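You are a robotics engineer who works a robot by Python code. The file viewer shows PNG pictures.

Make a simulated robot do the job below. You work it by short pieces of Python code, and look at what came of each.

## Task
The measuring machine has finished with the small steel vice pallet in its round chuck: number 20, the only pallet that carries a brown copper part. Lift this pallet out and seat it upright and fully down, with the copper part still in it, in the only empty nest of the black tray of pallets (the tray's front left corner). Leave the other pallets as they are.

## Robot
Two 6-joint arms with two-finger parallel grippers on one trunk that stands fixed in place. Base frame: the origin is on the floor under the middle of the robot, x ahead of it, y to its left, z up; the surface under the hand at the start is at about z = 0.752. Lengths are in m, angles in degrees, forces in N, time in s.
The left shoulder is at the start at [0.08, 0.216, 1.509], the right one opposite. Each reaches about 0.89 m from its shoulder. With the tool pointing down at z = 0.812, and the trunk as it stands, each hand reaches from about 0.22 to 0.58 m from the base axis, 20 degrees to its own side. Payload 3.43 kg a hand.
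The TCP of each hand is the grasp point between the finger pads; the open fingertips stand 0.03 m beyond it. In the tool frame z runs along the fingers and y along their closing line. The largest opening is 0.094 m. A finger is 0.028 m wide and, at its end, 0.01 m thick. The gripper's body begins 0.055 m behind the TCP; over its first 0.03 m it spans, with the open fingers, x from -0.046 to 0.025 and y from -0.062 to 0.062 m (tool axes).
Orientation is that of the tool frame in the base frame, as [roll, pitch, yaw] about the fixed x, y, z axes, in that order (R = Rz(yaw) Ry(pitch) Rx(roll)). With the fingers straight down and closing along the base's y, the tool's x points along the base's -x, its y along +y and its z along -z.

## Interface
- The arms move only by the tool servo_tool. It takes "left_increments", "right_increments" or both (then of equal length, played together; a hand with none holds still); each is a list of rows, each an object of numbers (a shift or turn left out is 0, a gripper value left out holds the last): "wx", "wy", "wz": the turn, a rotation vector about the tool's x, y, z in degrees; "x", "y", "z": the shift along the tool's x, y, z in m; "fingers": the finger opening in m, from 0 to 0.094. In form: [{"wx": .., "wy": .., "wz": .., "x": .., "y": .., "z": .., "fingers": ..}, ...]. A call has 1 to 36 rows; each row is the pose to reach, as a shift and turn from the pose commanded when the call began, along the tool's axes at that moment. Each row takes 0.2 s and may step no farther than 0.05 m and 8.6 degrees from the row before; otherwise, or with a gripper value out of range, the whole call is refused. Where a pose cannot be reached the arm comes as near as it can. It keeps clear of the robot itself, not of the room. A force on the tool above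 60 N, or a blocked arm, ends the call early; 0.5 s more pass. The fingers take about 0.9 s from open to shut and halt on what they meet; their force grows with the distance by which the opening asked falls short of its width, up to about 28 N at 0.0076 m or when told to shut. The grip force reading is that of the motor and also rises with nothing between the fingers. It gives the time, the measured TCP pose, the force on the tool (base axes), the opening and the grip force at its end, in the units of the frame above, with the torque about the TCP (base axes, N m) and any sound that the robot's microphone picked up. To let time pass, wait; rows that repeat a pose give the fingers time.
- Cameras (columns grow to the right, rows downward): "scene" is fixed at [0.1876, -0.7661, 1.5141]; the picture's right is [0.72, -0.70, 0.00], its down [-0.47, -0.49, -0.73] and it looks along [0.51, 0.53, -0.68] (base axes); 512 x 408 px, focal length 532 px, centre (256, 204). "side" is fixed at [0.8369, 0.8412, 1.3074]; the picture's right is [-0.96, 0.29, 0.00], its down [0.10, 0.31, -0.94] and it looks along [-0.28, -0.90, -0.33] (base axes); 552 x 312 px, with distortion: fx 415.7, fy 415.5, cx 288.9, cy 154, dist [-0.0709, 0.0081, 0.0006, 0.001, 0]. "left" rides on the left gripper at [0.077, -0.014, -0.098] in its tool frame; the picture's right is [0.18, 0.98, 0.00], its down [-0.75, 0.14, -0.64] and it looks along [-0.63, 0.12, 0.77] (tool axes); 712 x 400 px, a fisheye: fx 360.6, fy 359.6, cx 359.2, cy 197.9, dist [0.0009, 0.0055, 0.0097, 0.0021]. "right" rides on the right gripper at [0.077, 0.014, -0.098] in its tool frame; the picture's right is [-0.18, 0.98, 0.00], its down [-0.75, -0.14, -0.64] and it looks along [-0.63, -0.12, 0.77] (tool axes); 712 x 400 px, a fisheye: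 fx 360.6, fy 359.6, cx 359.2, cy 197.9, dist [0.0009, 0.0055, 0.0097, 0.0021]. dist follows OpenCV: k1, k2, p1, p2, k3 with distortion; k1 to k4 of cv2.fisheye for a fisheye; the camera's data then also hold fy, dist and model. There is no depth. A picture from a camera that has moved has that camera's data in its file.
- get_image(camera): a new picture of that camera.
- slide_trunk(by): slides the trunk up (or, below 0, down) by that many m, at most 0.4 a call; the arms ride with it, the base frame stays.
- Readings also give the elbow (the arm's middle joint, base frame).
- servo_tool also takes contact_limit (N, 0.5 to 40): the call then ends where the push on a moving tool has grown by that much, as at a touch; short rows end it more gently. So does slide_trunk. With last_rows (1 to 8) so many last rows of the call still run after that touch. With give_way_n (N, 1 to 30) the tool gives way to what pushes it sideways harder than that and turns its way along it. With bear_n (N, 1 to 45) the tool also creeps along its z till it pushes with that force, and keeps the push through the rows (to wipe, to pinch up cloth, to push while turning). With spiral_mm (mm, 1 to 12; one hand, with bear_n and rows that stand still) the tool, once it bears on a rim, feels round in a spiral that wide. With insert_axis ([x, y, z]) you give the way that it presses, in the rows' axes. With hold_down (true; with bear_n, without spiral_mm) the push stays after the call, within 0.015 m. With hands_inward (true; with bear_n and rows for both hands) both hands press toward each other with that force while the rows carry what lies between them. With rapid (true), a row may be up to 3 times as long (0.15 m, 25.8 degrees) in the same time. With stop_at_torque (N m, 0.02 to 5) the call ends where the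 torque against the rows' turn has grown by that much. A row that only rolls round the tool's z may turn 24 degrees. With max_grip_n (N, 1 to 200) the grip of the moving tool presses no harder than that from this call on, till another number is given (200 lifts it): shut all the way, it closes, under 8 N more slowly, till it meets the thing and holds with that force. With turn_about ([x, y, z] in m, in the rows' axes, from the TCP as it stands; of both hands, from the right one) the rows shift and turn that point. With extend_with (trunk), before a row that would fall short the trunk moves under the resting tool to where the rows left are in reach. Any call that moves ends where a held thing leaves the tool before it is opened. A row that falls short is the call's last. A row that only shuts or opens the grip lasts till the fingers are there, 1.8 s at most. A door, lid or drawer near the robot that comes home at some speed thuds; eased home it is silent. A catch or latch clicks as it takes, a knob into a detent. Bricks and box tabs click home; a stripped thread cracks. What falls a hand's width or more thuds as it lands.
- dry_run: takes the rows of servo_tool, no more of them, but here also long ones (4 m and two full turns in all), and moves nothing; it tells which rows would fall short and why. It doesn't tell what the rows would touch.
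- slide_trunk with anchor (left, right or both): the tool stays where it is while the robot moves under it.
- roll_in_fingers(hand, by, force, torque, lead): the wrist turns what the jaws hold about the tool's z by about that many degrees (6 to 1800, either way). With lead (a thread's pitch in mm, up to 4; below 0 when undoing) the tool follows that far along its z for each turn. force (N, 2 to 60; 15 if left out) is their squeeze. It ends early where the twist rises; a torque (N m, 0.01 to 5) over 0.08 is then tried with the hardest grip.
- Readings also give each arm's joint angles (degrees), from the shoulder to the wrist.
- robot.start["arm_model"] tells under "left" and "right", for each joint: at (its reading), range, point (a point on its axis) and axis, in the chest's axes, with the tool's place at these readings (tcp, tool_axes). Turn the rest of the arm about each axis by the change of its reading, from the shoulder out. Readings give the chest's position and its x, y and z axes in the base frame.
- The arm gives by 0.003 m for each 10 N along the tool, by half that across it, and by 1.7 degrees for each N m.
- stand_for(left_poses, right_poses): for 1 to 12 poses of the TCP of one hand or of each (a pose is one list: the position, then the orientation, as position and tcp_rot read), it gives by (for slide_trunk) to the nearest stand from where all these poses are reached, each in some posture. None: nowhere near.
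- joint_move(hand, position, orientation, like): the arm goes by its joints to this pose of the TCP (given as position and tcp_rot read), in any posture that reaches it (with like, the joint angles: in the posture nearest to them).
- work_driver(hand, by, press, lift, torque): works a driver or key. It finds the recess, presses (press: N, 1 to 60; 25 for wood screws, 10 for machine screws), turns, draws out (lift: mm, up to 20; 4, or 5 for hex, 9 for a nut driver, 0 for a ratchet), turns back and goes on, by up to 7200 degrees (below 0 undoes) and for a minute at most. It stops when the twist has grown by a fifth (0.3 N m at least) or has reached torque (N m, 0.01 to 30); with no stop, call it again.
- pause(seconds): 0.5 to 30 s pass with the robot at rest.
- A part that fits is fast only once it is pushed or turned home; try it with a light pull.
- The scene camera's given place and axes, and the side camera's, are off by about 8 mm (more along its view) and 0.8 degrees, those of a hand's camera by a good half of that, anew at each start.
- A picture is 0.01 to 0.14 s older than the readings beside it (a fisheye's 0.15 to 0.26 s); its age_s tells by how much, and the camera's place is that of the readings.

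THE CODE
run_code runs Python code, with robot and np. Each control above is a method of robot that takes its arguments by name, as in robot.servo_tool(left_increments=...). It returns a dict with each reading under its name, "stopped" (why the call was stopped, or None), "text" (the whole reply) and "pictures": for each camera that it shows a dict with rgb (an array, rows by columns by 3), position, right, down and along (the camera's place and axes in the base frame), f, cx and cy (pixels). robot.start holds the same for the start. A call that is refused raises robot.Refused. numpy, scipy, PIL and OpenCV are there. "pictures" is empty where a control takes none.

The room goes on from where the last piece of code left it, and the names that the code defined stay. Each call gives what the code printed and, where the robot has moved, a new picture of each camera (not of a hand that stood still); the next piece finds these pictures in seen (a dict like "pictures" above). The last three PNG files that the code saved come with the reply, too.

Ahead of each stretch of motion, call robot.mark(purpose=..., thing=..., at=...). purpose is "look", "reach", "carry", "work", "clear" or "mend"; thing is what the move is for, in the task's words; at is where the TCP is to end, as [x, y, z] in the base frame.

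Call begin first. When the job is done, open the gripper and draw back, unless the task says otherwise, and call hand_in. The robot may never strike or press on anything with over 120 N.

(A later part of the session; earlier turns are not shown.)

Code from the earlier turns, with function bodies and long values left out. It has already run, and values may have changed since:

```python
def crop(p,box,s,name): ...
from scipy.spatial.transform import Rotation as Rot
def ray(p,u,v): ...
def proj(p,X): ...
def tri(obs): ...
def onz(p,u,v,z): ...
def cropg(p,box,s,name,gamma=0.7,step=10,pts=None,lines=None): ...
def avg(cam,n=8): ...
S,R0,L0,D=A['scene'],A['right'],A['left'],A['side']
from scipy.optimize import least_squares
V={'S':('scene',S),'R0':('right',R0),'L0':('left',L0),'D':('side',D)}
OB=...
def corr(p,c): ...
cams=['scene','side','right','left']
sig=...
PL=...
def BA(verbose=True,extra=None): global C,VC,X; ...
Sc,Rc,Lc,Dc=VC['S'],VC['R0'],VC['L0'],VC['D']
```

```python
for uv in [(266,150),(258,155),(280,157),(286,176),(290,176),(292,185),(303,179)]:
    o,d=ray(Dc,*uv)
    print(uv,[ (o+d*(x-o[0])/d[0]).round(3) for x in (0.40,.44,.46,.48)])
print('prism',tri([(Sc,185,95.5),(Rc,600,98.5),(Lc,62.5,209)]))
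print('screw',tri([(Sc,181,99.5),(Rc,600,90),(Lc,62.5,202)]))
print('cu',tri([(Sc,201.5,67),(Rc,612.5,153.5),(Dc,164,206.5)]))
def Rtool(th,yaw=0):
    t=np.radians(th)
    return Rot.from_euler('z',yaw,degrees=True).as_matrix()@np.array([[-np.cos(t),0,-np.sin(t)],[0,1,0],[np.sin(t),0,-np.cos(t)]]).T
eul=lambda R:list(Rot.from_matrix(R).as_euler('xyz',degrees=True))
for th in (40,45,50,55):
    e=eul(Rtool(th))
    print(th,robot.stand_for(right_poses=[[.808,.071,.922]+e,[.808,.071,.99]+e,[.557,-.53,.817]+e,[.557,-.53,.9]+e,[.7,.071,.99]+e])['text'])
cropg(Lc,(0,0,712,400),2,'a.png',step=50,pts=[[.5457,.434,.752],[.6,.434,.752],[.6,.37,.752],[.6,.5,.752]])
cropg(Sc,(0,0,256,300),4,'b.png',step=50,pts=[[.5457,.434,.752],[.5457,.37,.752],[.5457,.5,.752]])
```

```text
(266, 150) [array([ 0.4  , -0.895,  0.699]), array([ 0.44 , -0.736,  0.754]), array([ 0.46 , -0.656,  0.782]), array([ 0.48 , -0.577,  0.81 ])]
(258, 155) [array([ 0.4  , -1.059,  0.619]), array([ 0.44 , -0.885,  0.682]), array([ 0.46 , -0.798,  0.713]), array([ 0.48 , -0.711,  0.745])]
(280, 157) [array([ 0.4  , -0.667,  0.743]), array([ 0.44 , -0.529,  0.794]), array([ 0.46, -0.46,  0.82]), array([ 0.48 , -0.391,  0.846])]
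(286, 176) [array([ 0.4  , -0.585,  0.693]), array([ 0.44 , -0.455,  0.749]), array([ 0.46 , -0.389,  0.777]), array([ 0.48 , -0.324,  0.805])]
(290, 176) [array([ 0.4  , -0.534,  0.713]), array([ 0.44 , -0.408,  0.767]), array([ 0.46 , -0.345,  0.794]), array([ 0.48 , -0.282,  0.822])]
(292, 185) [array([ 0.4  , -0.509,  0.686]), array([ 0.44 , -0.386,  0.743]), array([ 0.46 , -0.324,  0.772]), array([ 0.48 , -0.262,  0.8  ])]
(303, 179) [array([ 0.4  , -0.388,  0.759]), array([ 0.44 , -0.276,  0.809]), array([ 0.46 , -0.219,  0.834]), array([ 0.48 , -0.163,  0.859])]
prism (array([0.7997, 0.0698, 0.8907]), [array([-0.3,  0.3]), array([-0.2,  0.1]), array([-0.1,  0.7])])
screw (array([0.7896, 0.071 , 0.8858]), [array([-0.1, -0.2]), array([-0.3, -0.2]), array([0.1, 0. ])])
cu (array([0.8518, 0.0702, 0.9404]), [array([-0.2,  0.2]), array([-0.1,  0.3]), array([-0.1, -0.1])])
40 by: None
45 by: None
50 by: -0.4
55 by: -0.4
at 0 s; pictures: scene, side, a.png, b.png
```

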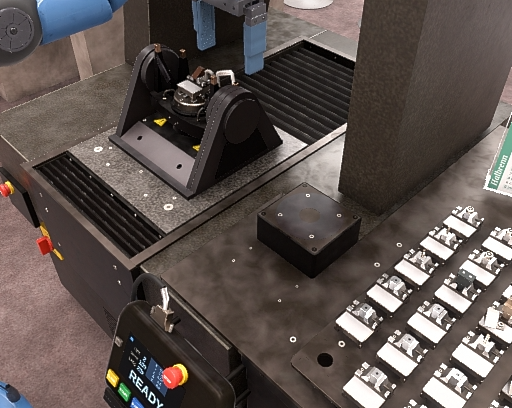

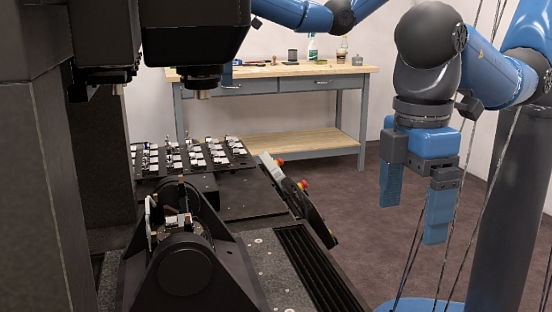

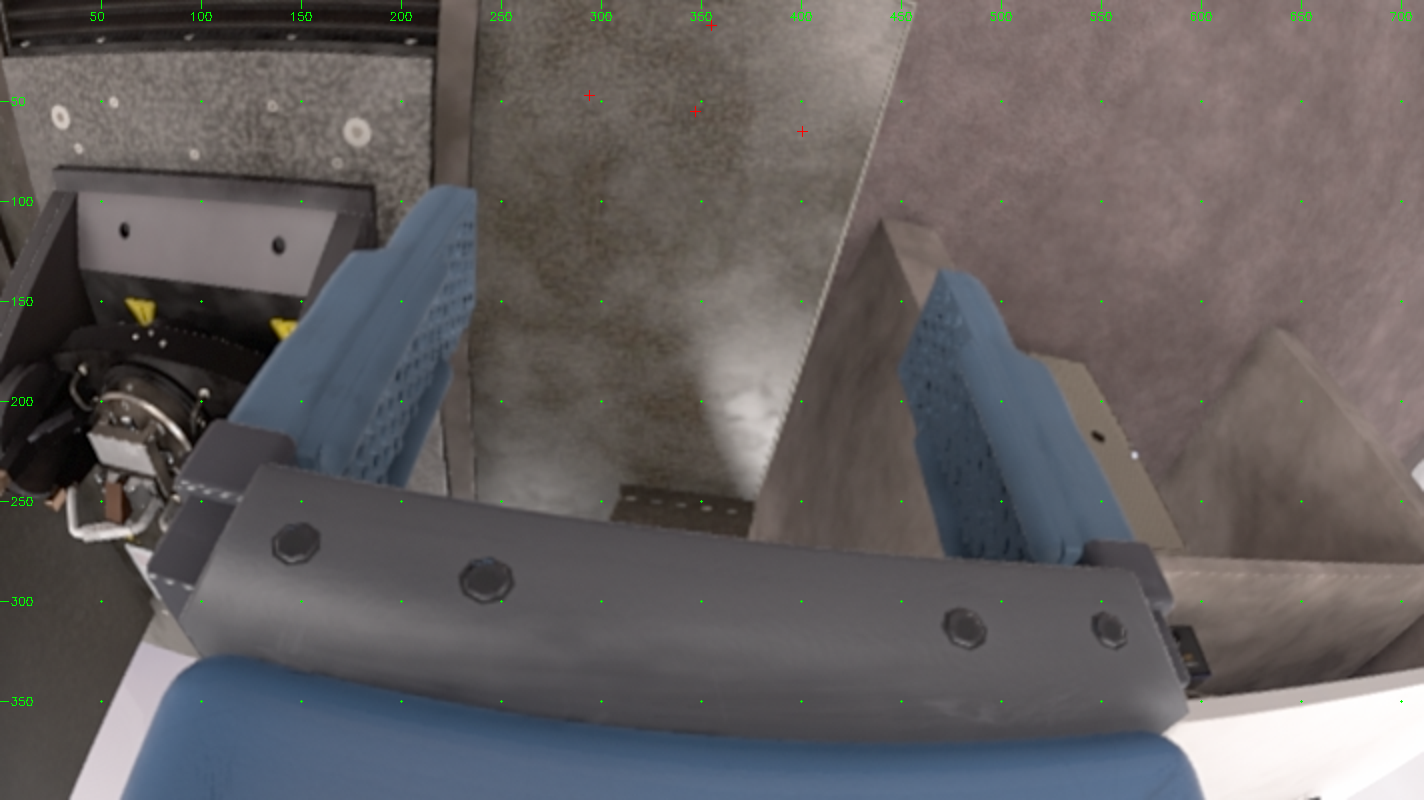

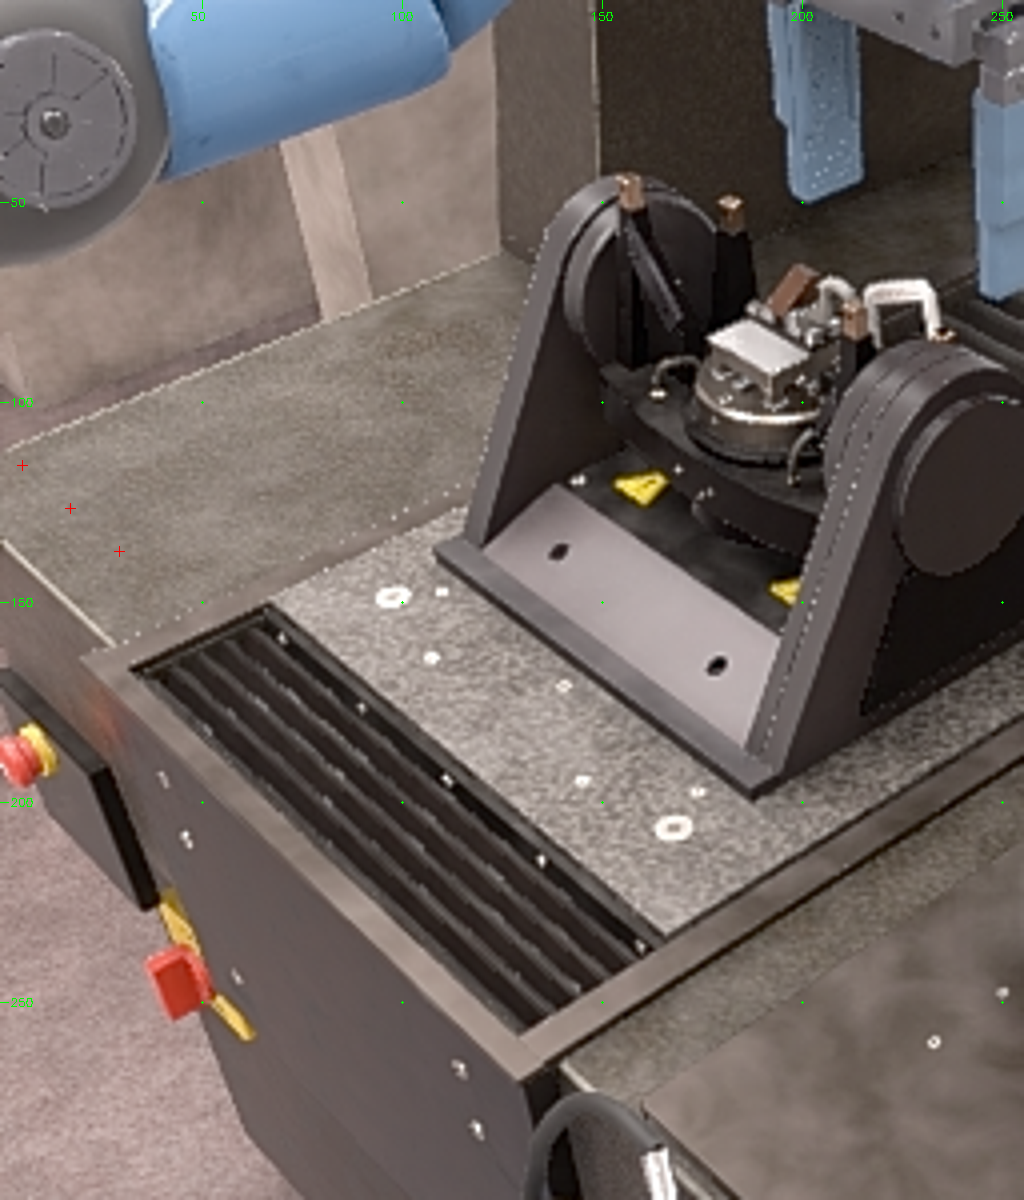

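```python
from scipy.spatial.transform import Slerp
def pose(r,h='right'): return np.array(r[h+'_position']),Rot.from_euler('xyz',r[h+'_tcp_rot'],degrees=True).as_matrix()
def row(p0,R0_,p,R,f=None):
    d=R0_.T@(np.array(p)-p0); w=Rot.from_matrix(R0_.T@R).as_rotvec(degrees=True)
    r=dict(x=d[0],y=d[1],z=d[2],wx=w[0],wy=w[1],wz=w[2]); r={k:float(v) for k,v in r.items()}
    if f is not None: r['fingers']=float(f)
    return r
p0,Rr0=pose(robot.start)
AM=robot.start['arm_model']['right']
def fk(q):
    T=np.eye(4); pts=[]
    for i in range(7):
        pts.append((T@np.r_[AM['point'][i],1])[:3])
        a=np.array(AM['axis'][i]); 
        if np.linalg.norm(a)<.5: continue
        Rm=Rot.from_rotvec(a/np.linalg.norm(a)*np.radians(q[i]-AM['at'][i])).as_matrix(); c=np.array(AM['point'][i])
        M=np.eye(4); M[:3,:3]=Rm; M[:3,3]=c-Rm@c; T=T@M
    return (T@np.r_[AM['tcp'],1])[:3],T[:3,:3]@np.array(AM['tool_axes']).T,np.array(pts)
def ik(p,R,ch,q0=None):
    q0=np.array(AM['at'] if q0 is None else q0,float)
    def f(q):
        a,b,_=fk(q); return np.r_[(a+ch-p)*100,Rot.from_matrix(R.T@b).as_rotvec()*20,q[2]]
    s=least_squares(f,q0); return s.x.round(1),round(float(np.linalg.norm(s.fun)),3),(fk(s.x)[2][[3,5]]+ch).round(3)
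for dn in (.25,.28):
  for th in (45,50,55):
    R=Rtool(th); out=[]
    for tgt in ([[.72,.071,.99],[.808,.071,.921],[.808,.071,.99]],[[.557,-.53,.9],[.557,-.53,.815]]):
        out.append(robot.dry_run(right_increments=[row(p0,Rr0,np.array(t)+[0,0,dn],R) for t in tgt])['text'])
    ch=np.array([.001,0,1.5084-dn])
    print(dn,th,out); print('  ',*ik(np.array([.808,.071,.921]),R,ch)[:2],*ik(np.array([.557,-.53,.815]),R,ch))
```

```text
0.25 45 ['every row is in reach', 'every row is in reach']
   [-26.2  60.1  -0.   28.7 -24.2 -49.5  35.5] 0.0 [ 43.5  16.6  -0.   86.8  31.1 -70.5 -45.2] 0.0 [[ 0.182 -0.312  0.922]
 [ 0.412 -0.53   0.96 ]]
0.25 50 ['every row is in reach', 'every row is in reach']
   [-26.7  55.7  -0.   35.1 -27.8 -47.6  37.5] 0.0 [ 44.5  15.    0.   86.8  35.9 -66.2 -48.6] 0.0 [[ 0.173 -0.307  0.918]
 [ 0.4   -0.53   0.947]]
0.25 55 ['every row is in reach', 'every row is in reach']
   [-27.1  52.6   0.   38.8 -32.3 -44.4  40.7] 0.0 [ 45.5  13.6  -0.   86.2  41.4 -62.1 -52.7] 0.0 [[ 0.165 -0.302  0.915]
 [ 0.389 -0.53   0.933]]
0.28 45 ['every row is in reach', 'every row is in reach']
   [-26.2  58.9   0.   36.3 -22.3 -55.5  32.2] 0.0 [ 43.5  17.4  -0.   91.1  30.3 -74.9 -42.5] 0.0 [[ 0.185 -0.315  0.894]
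 [ 0.412 -0.53   0.96 ]]
0.28 50 ['every row is in reach', 'every row is in reach']
   [-26.7  55.2   0.   41.6 -25.6 -52.8  34. ] 0.0 [ 44.5  15.7  -0.   91.3  34.8 -70.4 -45.4] 0.0 [[ 0.176 -0.309  0.89 ]
 [ 0.4   -0.53   0.947]]
0.28 55 ['every row is in reach', 'every row is in reach']
   [-27.1  52.2  -0.   45.  -29.5 -49.3  36.6] 0.0 [ 45.5  14.1  -0.   90.9  39.7 -66.1 -49. ] 0.0 [[ 0.168 -0.304  0.886]
 [ 0.389 -0.53   0.933]]
at 0 s; pictures: scene, side
```

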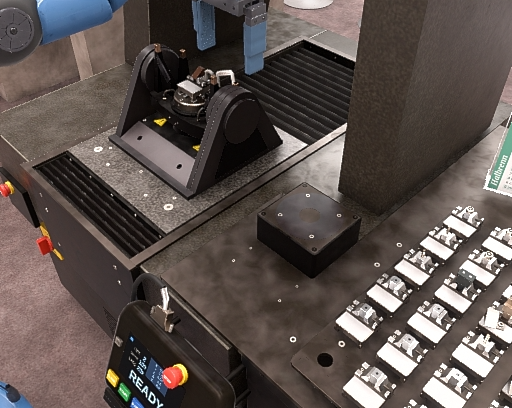

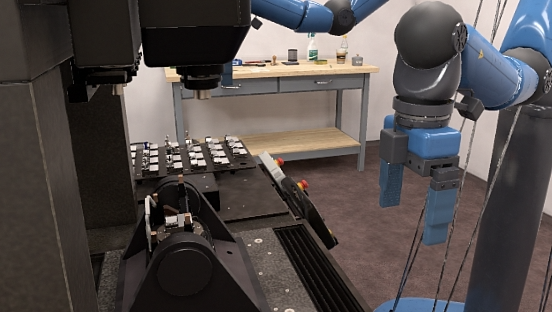

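```python
robot.mark(purpose='reach',thing='vice pallet number 20',at=[0.682,-0.215,0.913])
r=robot.slide_trunk(by=-0.25); print(r['text'])
```

```text
time: 3.6
left_position: [0.5461, 0.4345, 0.8288]
left_tcp_rot: [-180.0, 0.0, 180.0]
left_wrist_force: [0.0, 1.0, -0.6]
left_torque: [-0.01, -0.01, 0.0]
left_opening: 0.0938
left_grip_force: 0.1
left_joint angles: [25.2, 28.2, 0.0, 82.5, 0.0, -110.6, -25.2]
left_elbow: [0.265, 0.3035, 0.9552]
right_position: [0.6815, -0.2155, 0.9124]
right_tcp_rot: [180.0, 0.0, -180.0]
right_wrist_force: [-0.3, -0.1, -0.2]
right_torque: [-0.01, -0.04, 0.03]
right_opening: 0.0939
right_grip_force: 0.0
right_joint angles: [0.0, 47.4, 0.0, 63.2, 0.0, -110.6, 0.0]
right_elbow: [0.3726, -0.217, 1.0387]
trunk travel left (down, up): [-0.59, 0.25]
chest position: [-0.0009, 0.0006, 1.259]
chest axes: [[1.0, 0.0, 0.0], [0.0, 1.0, 0.0], [0.0, 0.0, 1.0]]
at 4 s; pictures: scene, right, left, side
```

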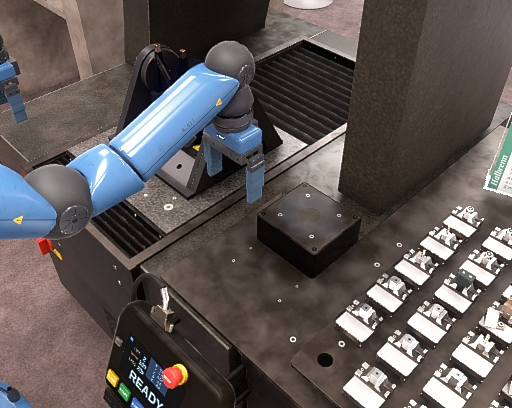

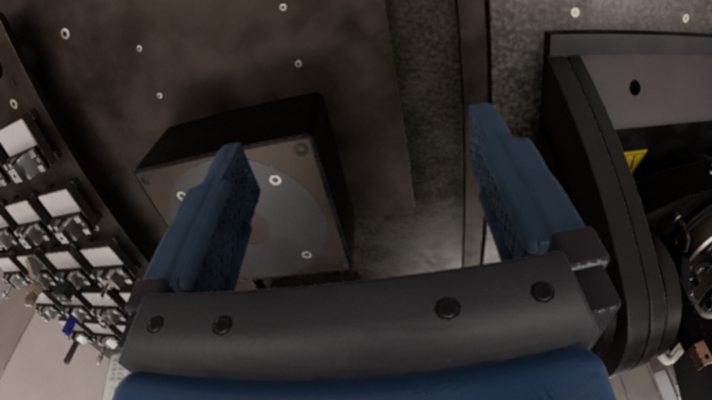

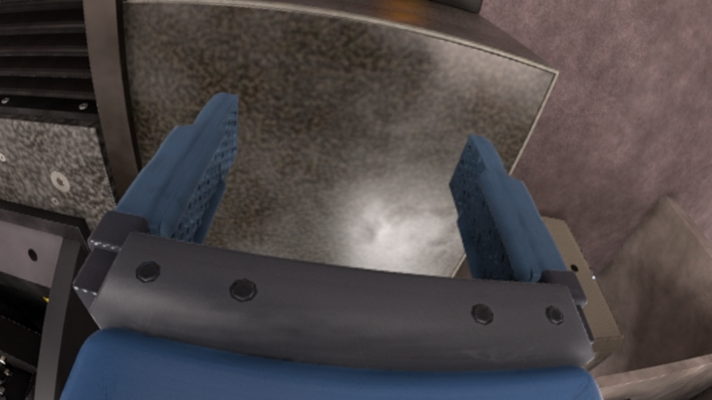

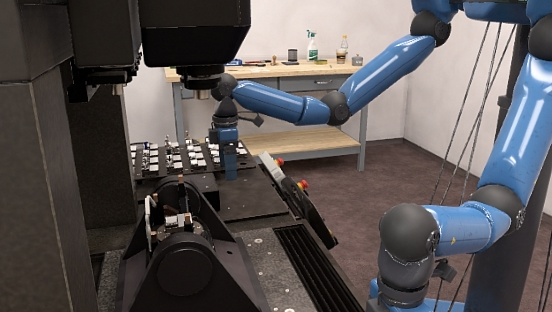

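```python
R1=avg('right',4); L1=avg('left',3); S1=avg('scene',4); r1=r
TH=48; RG=Rtool(TH)
def bez(Ps,n,ease=True):
    Ps=np.array(Ps,float); from math import comb
    t=np.linspace(0,1,400); m=len(Ps)-1
    c=sum(comb(m,i)*((1-t)**(m-i)*t**i)[:,None]*Ps[i] for i in range(m+1))
    s=np.r_[0,np.cumsum(np.linalg.norm(np.diff(c,axis=0),axis=1))]; s/=s[-1]
    u=np.arange(1,n+1)/n
    if ease: u=.25*u+.75*(.5-.5*np.cos(np.pi*u))
    return np.stack([np.interp(u,s,c[:,k]) for k in range(3)],1),u
p0,Rr0=pose(r)
pts,u=bez([p0,(.675,-.12,.98),(.69,.071,1.01),(.742,.071,.98)],14)
sl=Slerp([0,1],Rot.from_matrix([Rr0,RG]))
rows=[row(p0,Rr0,p,sl(min(1,a)).as_matrix(),.094-.018*a) for p,a in zip(pts,u)]
print(pts); d=robot.dry_run(right_increments=rows); print(d['text'])
if 'every row' in d['text']:
    robot.mark(purpose='reach',thing='vice pallet number 20',at=[.742,.071,.98])
    r=robot.servo_tool(right_increments=rows); print(r['text'])
```

```text
[[ 0.6811 -0.2082  0.9174]
 [ 0.6805 -0.1957  0.9251]
 [ 0.6801 -0.178   0.9348]
 [ 0.6802 -0.1555  0.9455]
 [ 0.681  -0.1288  0.9563]
 [ 0.6827 -0.0992  0.9665]
 [ 0.6856 -0.0679  0.9755]
 [ 0.6898 -0.0363  0.9828]
 [ 0.6956 -0.0059  0.9881]
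 [ 0.7029  0.0217  0.9911]
 [ 0.7122  0.0449  0.9914]
 [ 0.7232  0.0615  0.9888]
 [ 0.7344  0.0696  0.9841]
 [ 0.742   0.071   0.98  ]]
every row is in reach
time: 7.1
left_position: [0.5463, 0.4351, 0.8266]
left_tcp_rot: [-180.0, 0.0, 180.0]
left_wrist_force: [-0.1, 0.5, -1.0]
left_torque: [-0.03, -0.02, -0.04]
left_opening: 0.0938
left_grip_force: 0.1
left_joint angles: [25.2, 28.1, 0.0, 82.3, 0.0, -110.4, -25.2]
left_elbow: [0.265, 0.3035, 0.9552]
right_position: [0.7414, 0.0685, 0.9812]
right_tcp_rot: [179.7, 47.9, 179.6]
right_wrist_force: [0.5, 0.0, -0.2]
right_torque: [-0.01, 0.0, -0.01]
right_opening: 0.078
right_grip_force: 0.1
right_joint angles: [-29.2, 44.1, 0.0, 69.7, -22.5, -71.1, 28.4]
right_elbow: [0.3217, -0.0802, 1.0241]
right joints allow a turn about the tool's z of: [140.0, -200.0]
trunk travel left (down, up): [-0.59, 0.25]
chest position: [-0.0007, 0.0007, 1.259]
chest axes: [[1.0, 0.0, -0.0002], [0.0, 1.0, 0.0], [0.0002, 0.0, 1.0]]
at 7 s; pictures: scene, right, side
```

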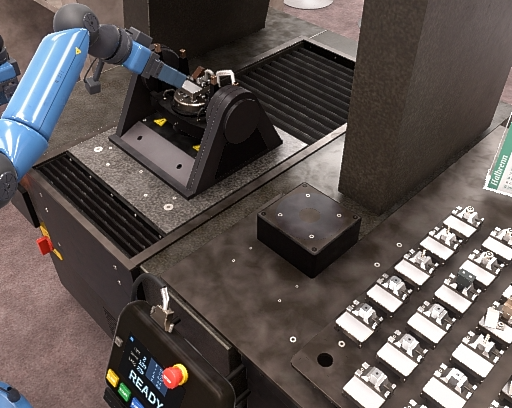

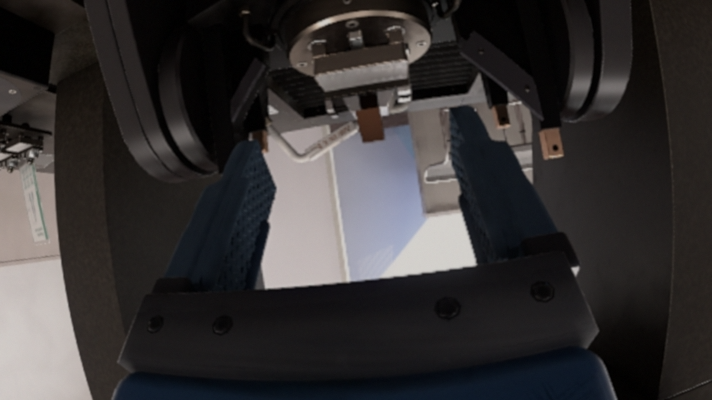

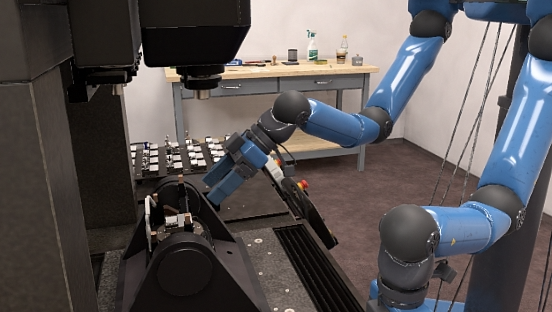

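```python
R2=avg('right',8); S2=avg('scene',4); D2=avg('side',4)
g=robot.get_image(camera='right'); print(g['text']); print({k:v for k,v in R2.items() if k!='rgb'})
R2c=corr(R2,C['right'])
cropg(R2c,(275,0,445,150),8,'a.png',pts=[X[n] for n in ('FR','FL','BL','BR')]+[[0.7997, 0.0698, 0.8907],[0.7896, 0.071 , 0.8858]])
cropg(R2c,(200,0,600,220),4,'b.png',step=20,gamma=.55,pts=[X[n] for n in ('postFR','postFL','postBL','postBR')])
R1c=corr(R1,C['right'])
cropg(R1c,(0,0,712,400),2,'c.png',step=50,pts=list(X.values()))
```

```text
taken
{'position': array([0.6174, 0.0861, 0.9911]), 'right': array([0.1268, 0.9821, 0.1397]), 'down': array([ 0.0261, -0.1441,  0.9892]), 'along': array([ 0.9916, -0.1217, -0.0439]), 'f': 360.6, 'cx': 359.2, 'cy': 197.9, 'fy': 359.6, 'dist': array([0.0009, 0.0055, 0.0097, 0.0021]), 'model': 'fisheye', 'age_s': 0.191}
at 7 s; pictures: a.png, b.png, c.png
```

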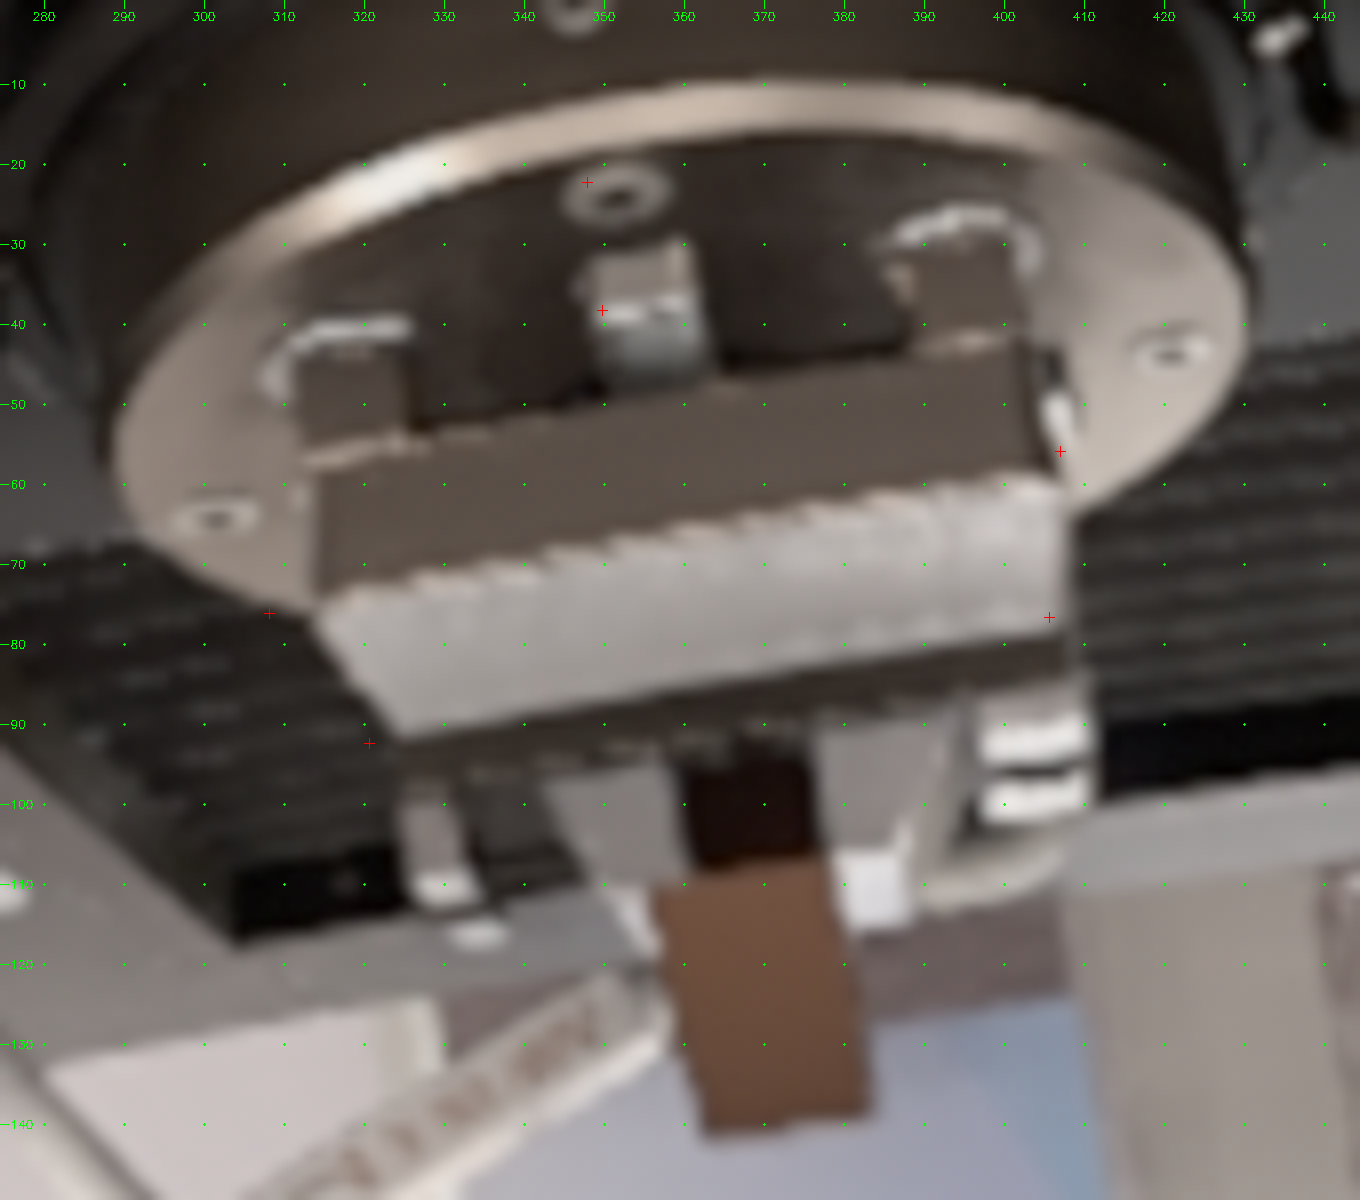

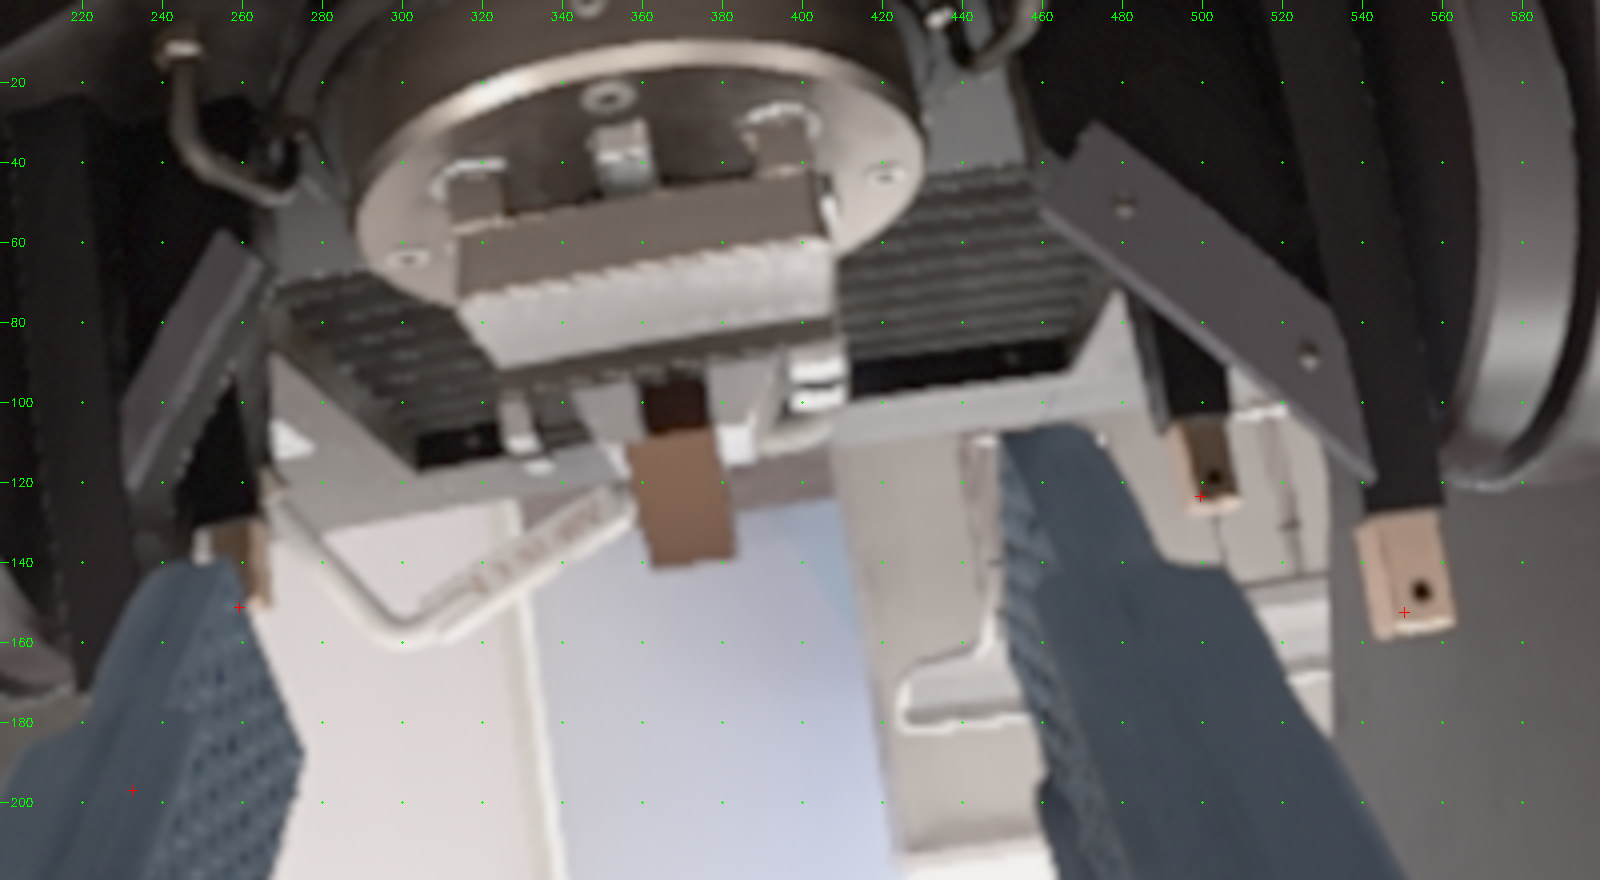

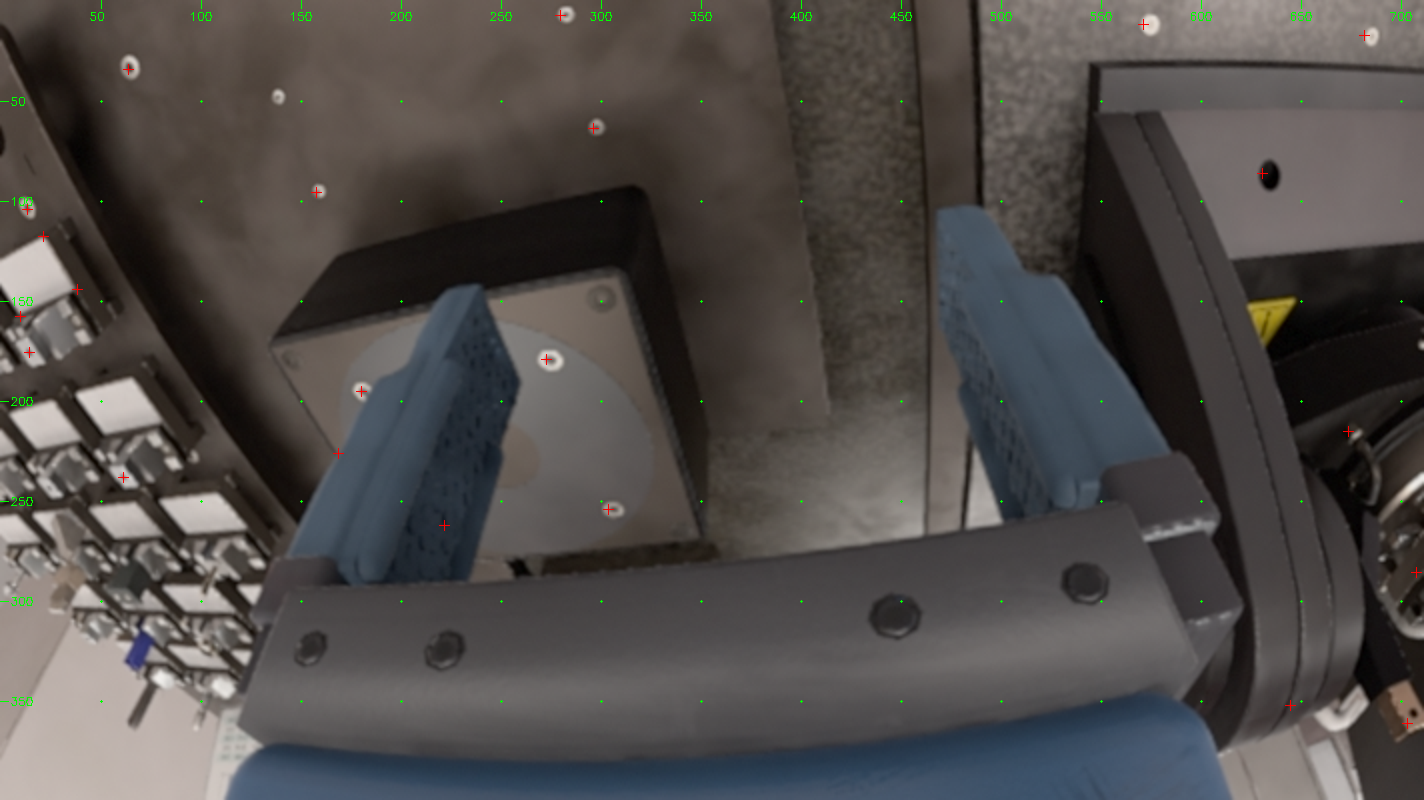

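```python
def blob(p,u,v,rad=7,dark=False):
    g=p['rgb'].astype(float).mean(2)
    if dark: g=-g
    for _ in range(3):
        yy,xx=np.mgrid[0:g.shape[0],0:g.shape[1]]; d=np.hypot(xx-u,yy-v)
        m=d<rad; bg=np.median(g[(d>=rad)&(d<rad+2)]); hi=g[m].max()
        w=np.clip((g-bg)/(hi-bg)-.25,0,.3)*m
        u,v=(w*xx).sum()/w.sum(),(w*yy).sum()/w.sum()
    return round(float(u),2),round(float(v),2)
V['R1']=('right',R1); V['R2']=('right',R2); V['L1']=('left',L1)
for n,uv in dict(t5=(64.5,33),t4=(282.5,7),t1=(297.7,63),t2=(159,95),b1=(275,179.6),b4=(306,254),ring=(13.5,103.5),s1=(574.7,12),s3=(685,18)).items(): OB[n]['R1']=blob(R1,*uv,rad=8)
OB['hR']['R1']=blob(R1,634,87,11,True)
OB['wL']['L1']=blob(L1,60,182,14); OB['hL']['L1']=blob(L1,32,255,9,True)
OB['cs']=dict(S=(181,99.5),R0=(600,90),L0=(62.5,202),R2=(351.6,24))
OB['csR']=dict(R0=(571,118.8),R2=(301.6,64.3))
OB['nutR']['R2']=(244,11)
OB['postFL']['R2']=(553.3,156.5); OB['postBL']['R2']=(502.5,126)
OB['BL']['R2']=(408,78.5); OB['BR']['R2']=(324.2,92)
OB['FL']['R2']=(408,57.5); OB['FR']['R2']=(312,75.3)
BA(['FR','FL','BL','BR','cs','csR','hole','ring','t5','t4','b1','s1','s3','hR','wL','postFL','postBL','nutR','aFL','aFR','aBR','aBL','cFL','cBL','cBR','p1','p2','p3','p4'])
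R2c=VC['R2']
for z in (X['cs'][2],):
    print([onz(R2c,*uv,z) for uv in [(351.6,24),(301.6,64.3),(420.6,43.8)]])
p2,Rr2=pose(r)
tips=[p2+Rr2@np.array([a,b*.039,.03]) for a in(.014,-.014) for b in (1,-1)]
cropg(R2c,(200,0,600,220),4,'b.png',step=20,gamma=.55,pts=tips+[X[n] for n in ('FR','FL','BL','BR')])
cropg(corr(D2,C['side']),(140,110,310,240),8,'a.png',pts=tips)
```

```text
scene [ 6.7 -3.4 10.4] [-0.03  0.26  0.15]
side [ 2.2 -1.7  2.5] [-0.25  0.24 -0.15]
right [-1.3 -1.4 -2.8] [ 0.11  0.15 -0.13]
left [ 1.   3.  -0.4] [ 0.3   0.25 -0.16]
FR [0.7999 0.0461 0.9095] {'S': (-0.2, 0.1), 'R0': (-0.0, -0.0), 'L0': (0.6, -0.3), 'R2': (-0.1, 0.3)}
FL [0.8004 0.1005 0.9085] {'S': (0.6, 0.3), 'R0': (-0.5, -0.2), 'L0': (-0.6, 0.0), 'R2': (0.5, 0.0)}
BL [0.8284 0.1001 0.9105] {'S': (0.5, 0.1), 'R0': (0.0, -0.4), 'L0': (-0.3, 0.5), 'R2': (0.1, -0.1)}
BR [0.8287 0.0466 0.9102] {'S': (0.2, -0.2), 'R0': (0.1, -0.2), 'L0': (0.6, -0.3), 'R2': (-0.1, 0.2)}
postFL [0.812  0.176  0.9728] {'S': (0.1, -0.3), 'R0': (0.2, -0.0), 'D': (-0.0, -0.3), 'R2': (-0.1, -0.2)}
postBL [0.8717 0.1668 0.9403] {'S': (-0.1, 0.3), 'R0': (0.3, 0.1), 'D': (-0.1, -0.0), 'R2': (-0.1, -0.1)}
hR [0.7186 0.0099 0.7767] {'S': (-0.1, 0.1), 'R0': (0.4, 0.3), 'L0': (-0.2, 0.2), 'D': (0.2, 0.0), 'R1': (-0.2, -0.2)}
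wL [0.6382 0.2175 0.7546] {'S': (-0.0, 0.1), 'L0': (-0.1, -0.2), 'L1': (0.1, 0.2)}
s1 [ 0.6607 -0.0438  0.7546] {'S': (-0.1, -0.0), 'L0': (-0.1, -0.1), 'D': (0.1, 0.1), 'R1': (-0.0, 0.1)}
s3 [0.662  0.0794 0.7548] {'S': (0.0, -0.1), 'L0': (0.1, -0.1), 'D': (0.1, 0.0), 'R1': (-0.1, 0.0)}
b1 [ 0.7328 -0.2827  0.8209] {'S': (0.2, 0.2), 'R0': (0.1, 0.0), 'D': (-0.1, -0.3), 'R1': (0.0, -0.1)}
t4 [ 0.6321 -0.2606  0.754 ] {'S': (0.1, 0.0), 'D': (-0.1, 0.2), 'R1': (0.0, -0.1)}
t5 [ 0.5863 -0.4546  0.7538] {'S': (-0.1, -0.1), 'D': (0.1, -0.0), 'R1': (-0.1, 0.1)}
ring [ 0.6181 -0.5267  0.7865] {'S': (0.1, -0.1), 'R0': (-0.1, -0.2), 'D': (0.1, -0.1), 'R1': (0.1, 0.0)}
hole [ 0.5778 -0.527   0.7866] {'S': (0.0, 0.0), 'D': (-0.0, 0.1)}
p1 [ 0.6711 -0.5263  0.8287] {'S': (-0.0, 0.1), 'R0': (0.1, 0.1)}
p2 [ 0.6719 -0.6058  0.8285] {'S': (0.1, -0.1), 'R0': (-0.1, -0.1)}
p3 [ 0.5922 -0.6054  0.8285] {'S': (0.1, -0.2), 'R0': (-0.1, -0.2)}
p4 [ 0.7505 -0.5271  0.8287] {'S': (-0.1, 0.2), 'R0': (0.1, 0.1)}
nutR [0.7842 0.0132 0.8648] {'S': (-0.2, 0.2), 'R0': (0.1, 0.2), 'L0': (0.3, -0.3), 'R2': (-0.1, 0.1)}
aFL [ 0.631  -0.4994  0.8051] {'S': (-0.4, 0.2), 'R0': (-0.1, 0.4)}
aFR [ 0.6305 -0.5536  0.8058] {'S': (0.6, -0.3), 'R0': (0.1, -0.7)}
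aBR [ 0.6603 -0.554   0.8055] {'S': (-0.1, 0.0), 'R0': (-0.0, 0.1)}
aBL [ 0.66   -0.4998  0.8034] {'S': (-0.1, 0.0), 'R0': (-0.0, 0.1)}
cFL [ 0.5512 -0.5792  0.8048] {'S': (-0.1, 0.0), 'R0': (-0.0, 0.1)}
cBL [ 0.5804 -0.5792  0.8034] {'S': (-0.2, 0.1), 'R0': (-0.0, 0.2)}
cBR [ 0.5805 -0.6327  0.8047] {'S': (0.1, -0.1), 'R0': (0.0, -0.2)}
cs [0.7884 0.0732 0.8881] {'S': (-0.1, -0.3), 'R0': (-0.0, -0.0), 'L0': (-0.1, 0.3), 'R2': (-0.1, -0.2)}
csR [0.8275 0.0342 0.888 ] {'R0': (0.2, 0.2), 'R2': (-0.1, -0.1)}
[array([0.7886, 0.0732, 0.8881]), array([0.8275, 0.0342, 0.8881]), array([0.8277, 0.1122, 0.8881])]
at 7 s; pictures: b.png, a.png
```

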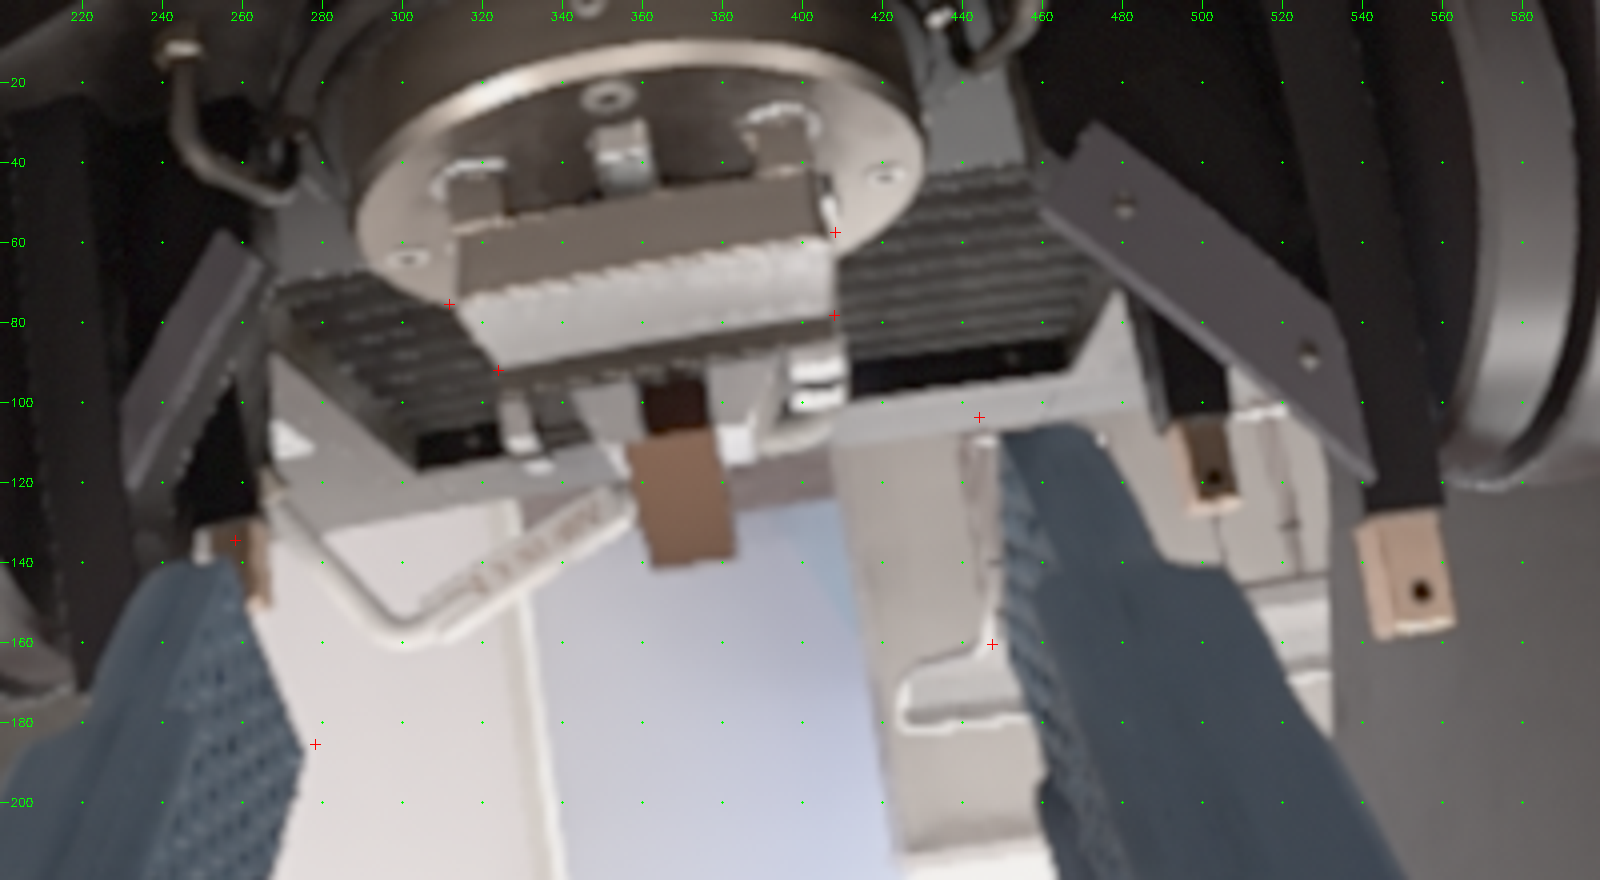

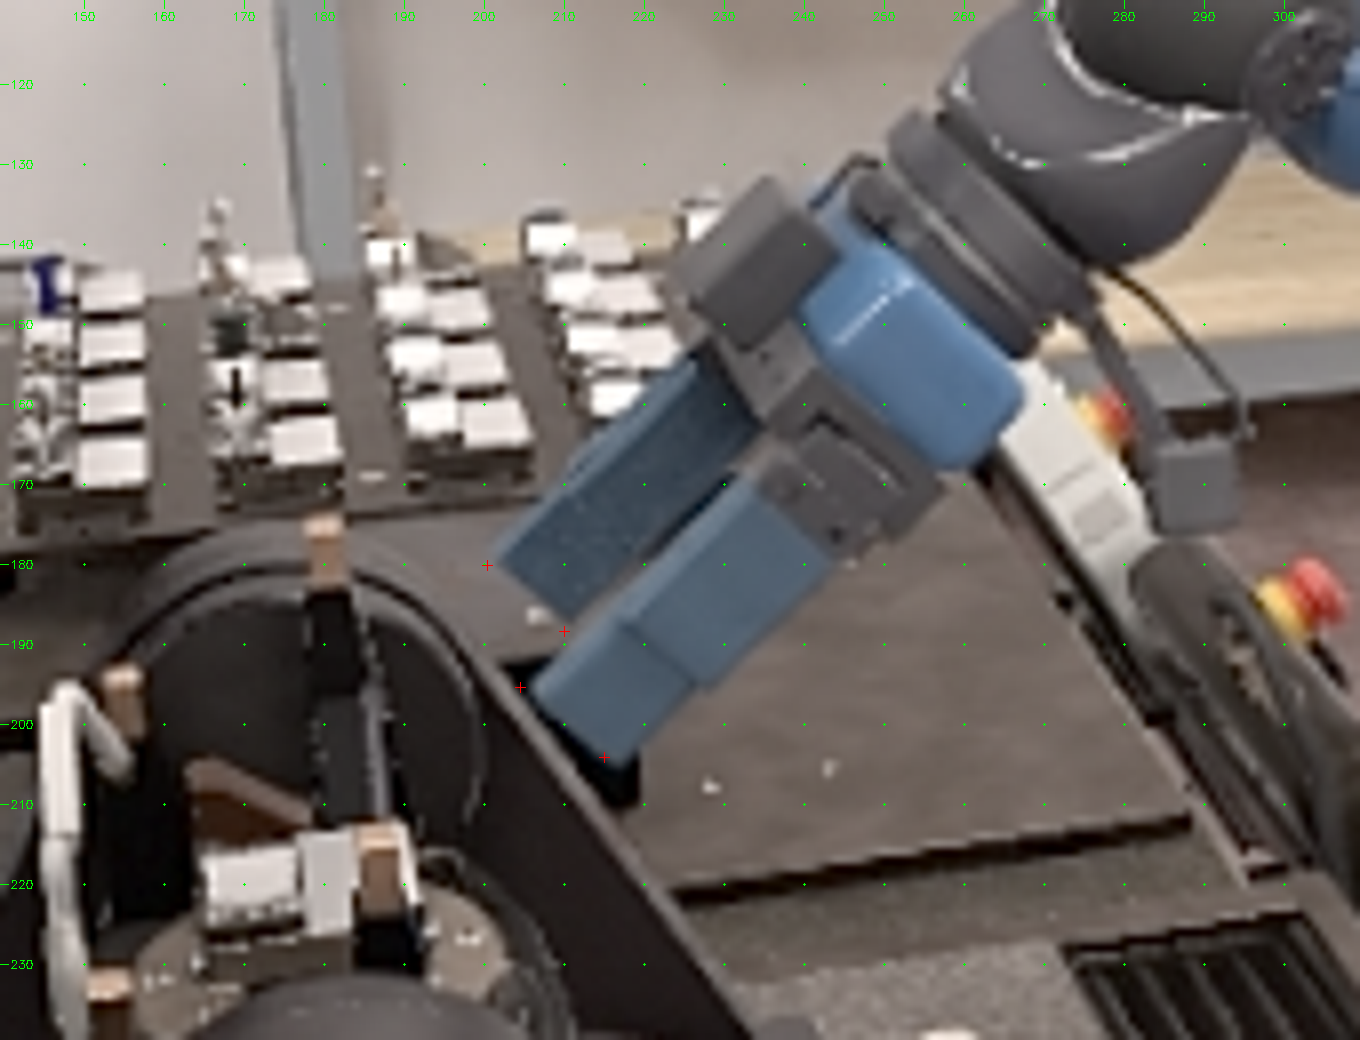

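```python
def box(cx,cy,z0,z1,hx=.027,hy=.027,yaw=0):
    Rz=Rot.from_euler('z',yaw,degrees=True).as_matrix()
    cs=[(-hx,-hy),(hx,-hy),(hx,hy),(-hx,hy),(-hx,-hy)]
    P_=lambda a,z:Rz@np.array([a[0],a[1],0])+[cx,cy,z]
    L=[]
    for z in (z0,z1):
        for i in range(4): L.append(np.linspace(P_(cs[i],z),P_(cs[i+1],z),6))
    for a in cs[:4]: L.append([P_(a,z0),P_(a,z1)])
    return L
Ls=box(.8276,.0732,.8992,.9097)+box(.8416,.0732,.9097,.921,hx=.013)
cropg(VC['R2'],(295,20,425,150),10,'a.png',lines=Ls)
cropg(VC['R0'],(560,85,640,170),14,'b.png',lines=Ls)
cropg(VC['R1'],(0,100,130,260),8,'c.png',lines=box(.6578,-.527,.7866,.8055)+box(.7378,-.5275,.7866,.8055))
```

```text
at 7 s; pictures: a.png, b.png, c.png
```

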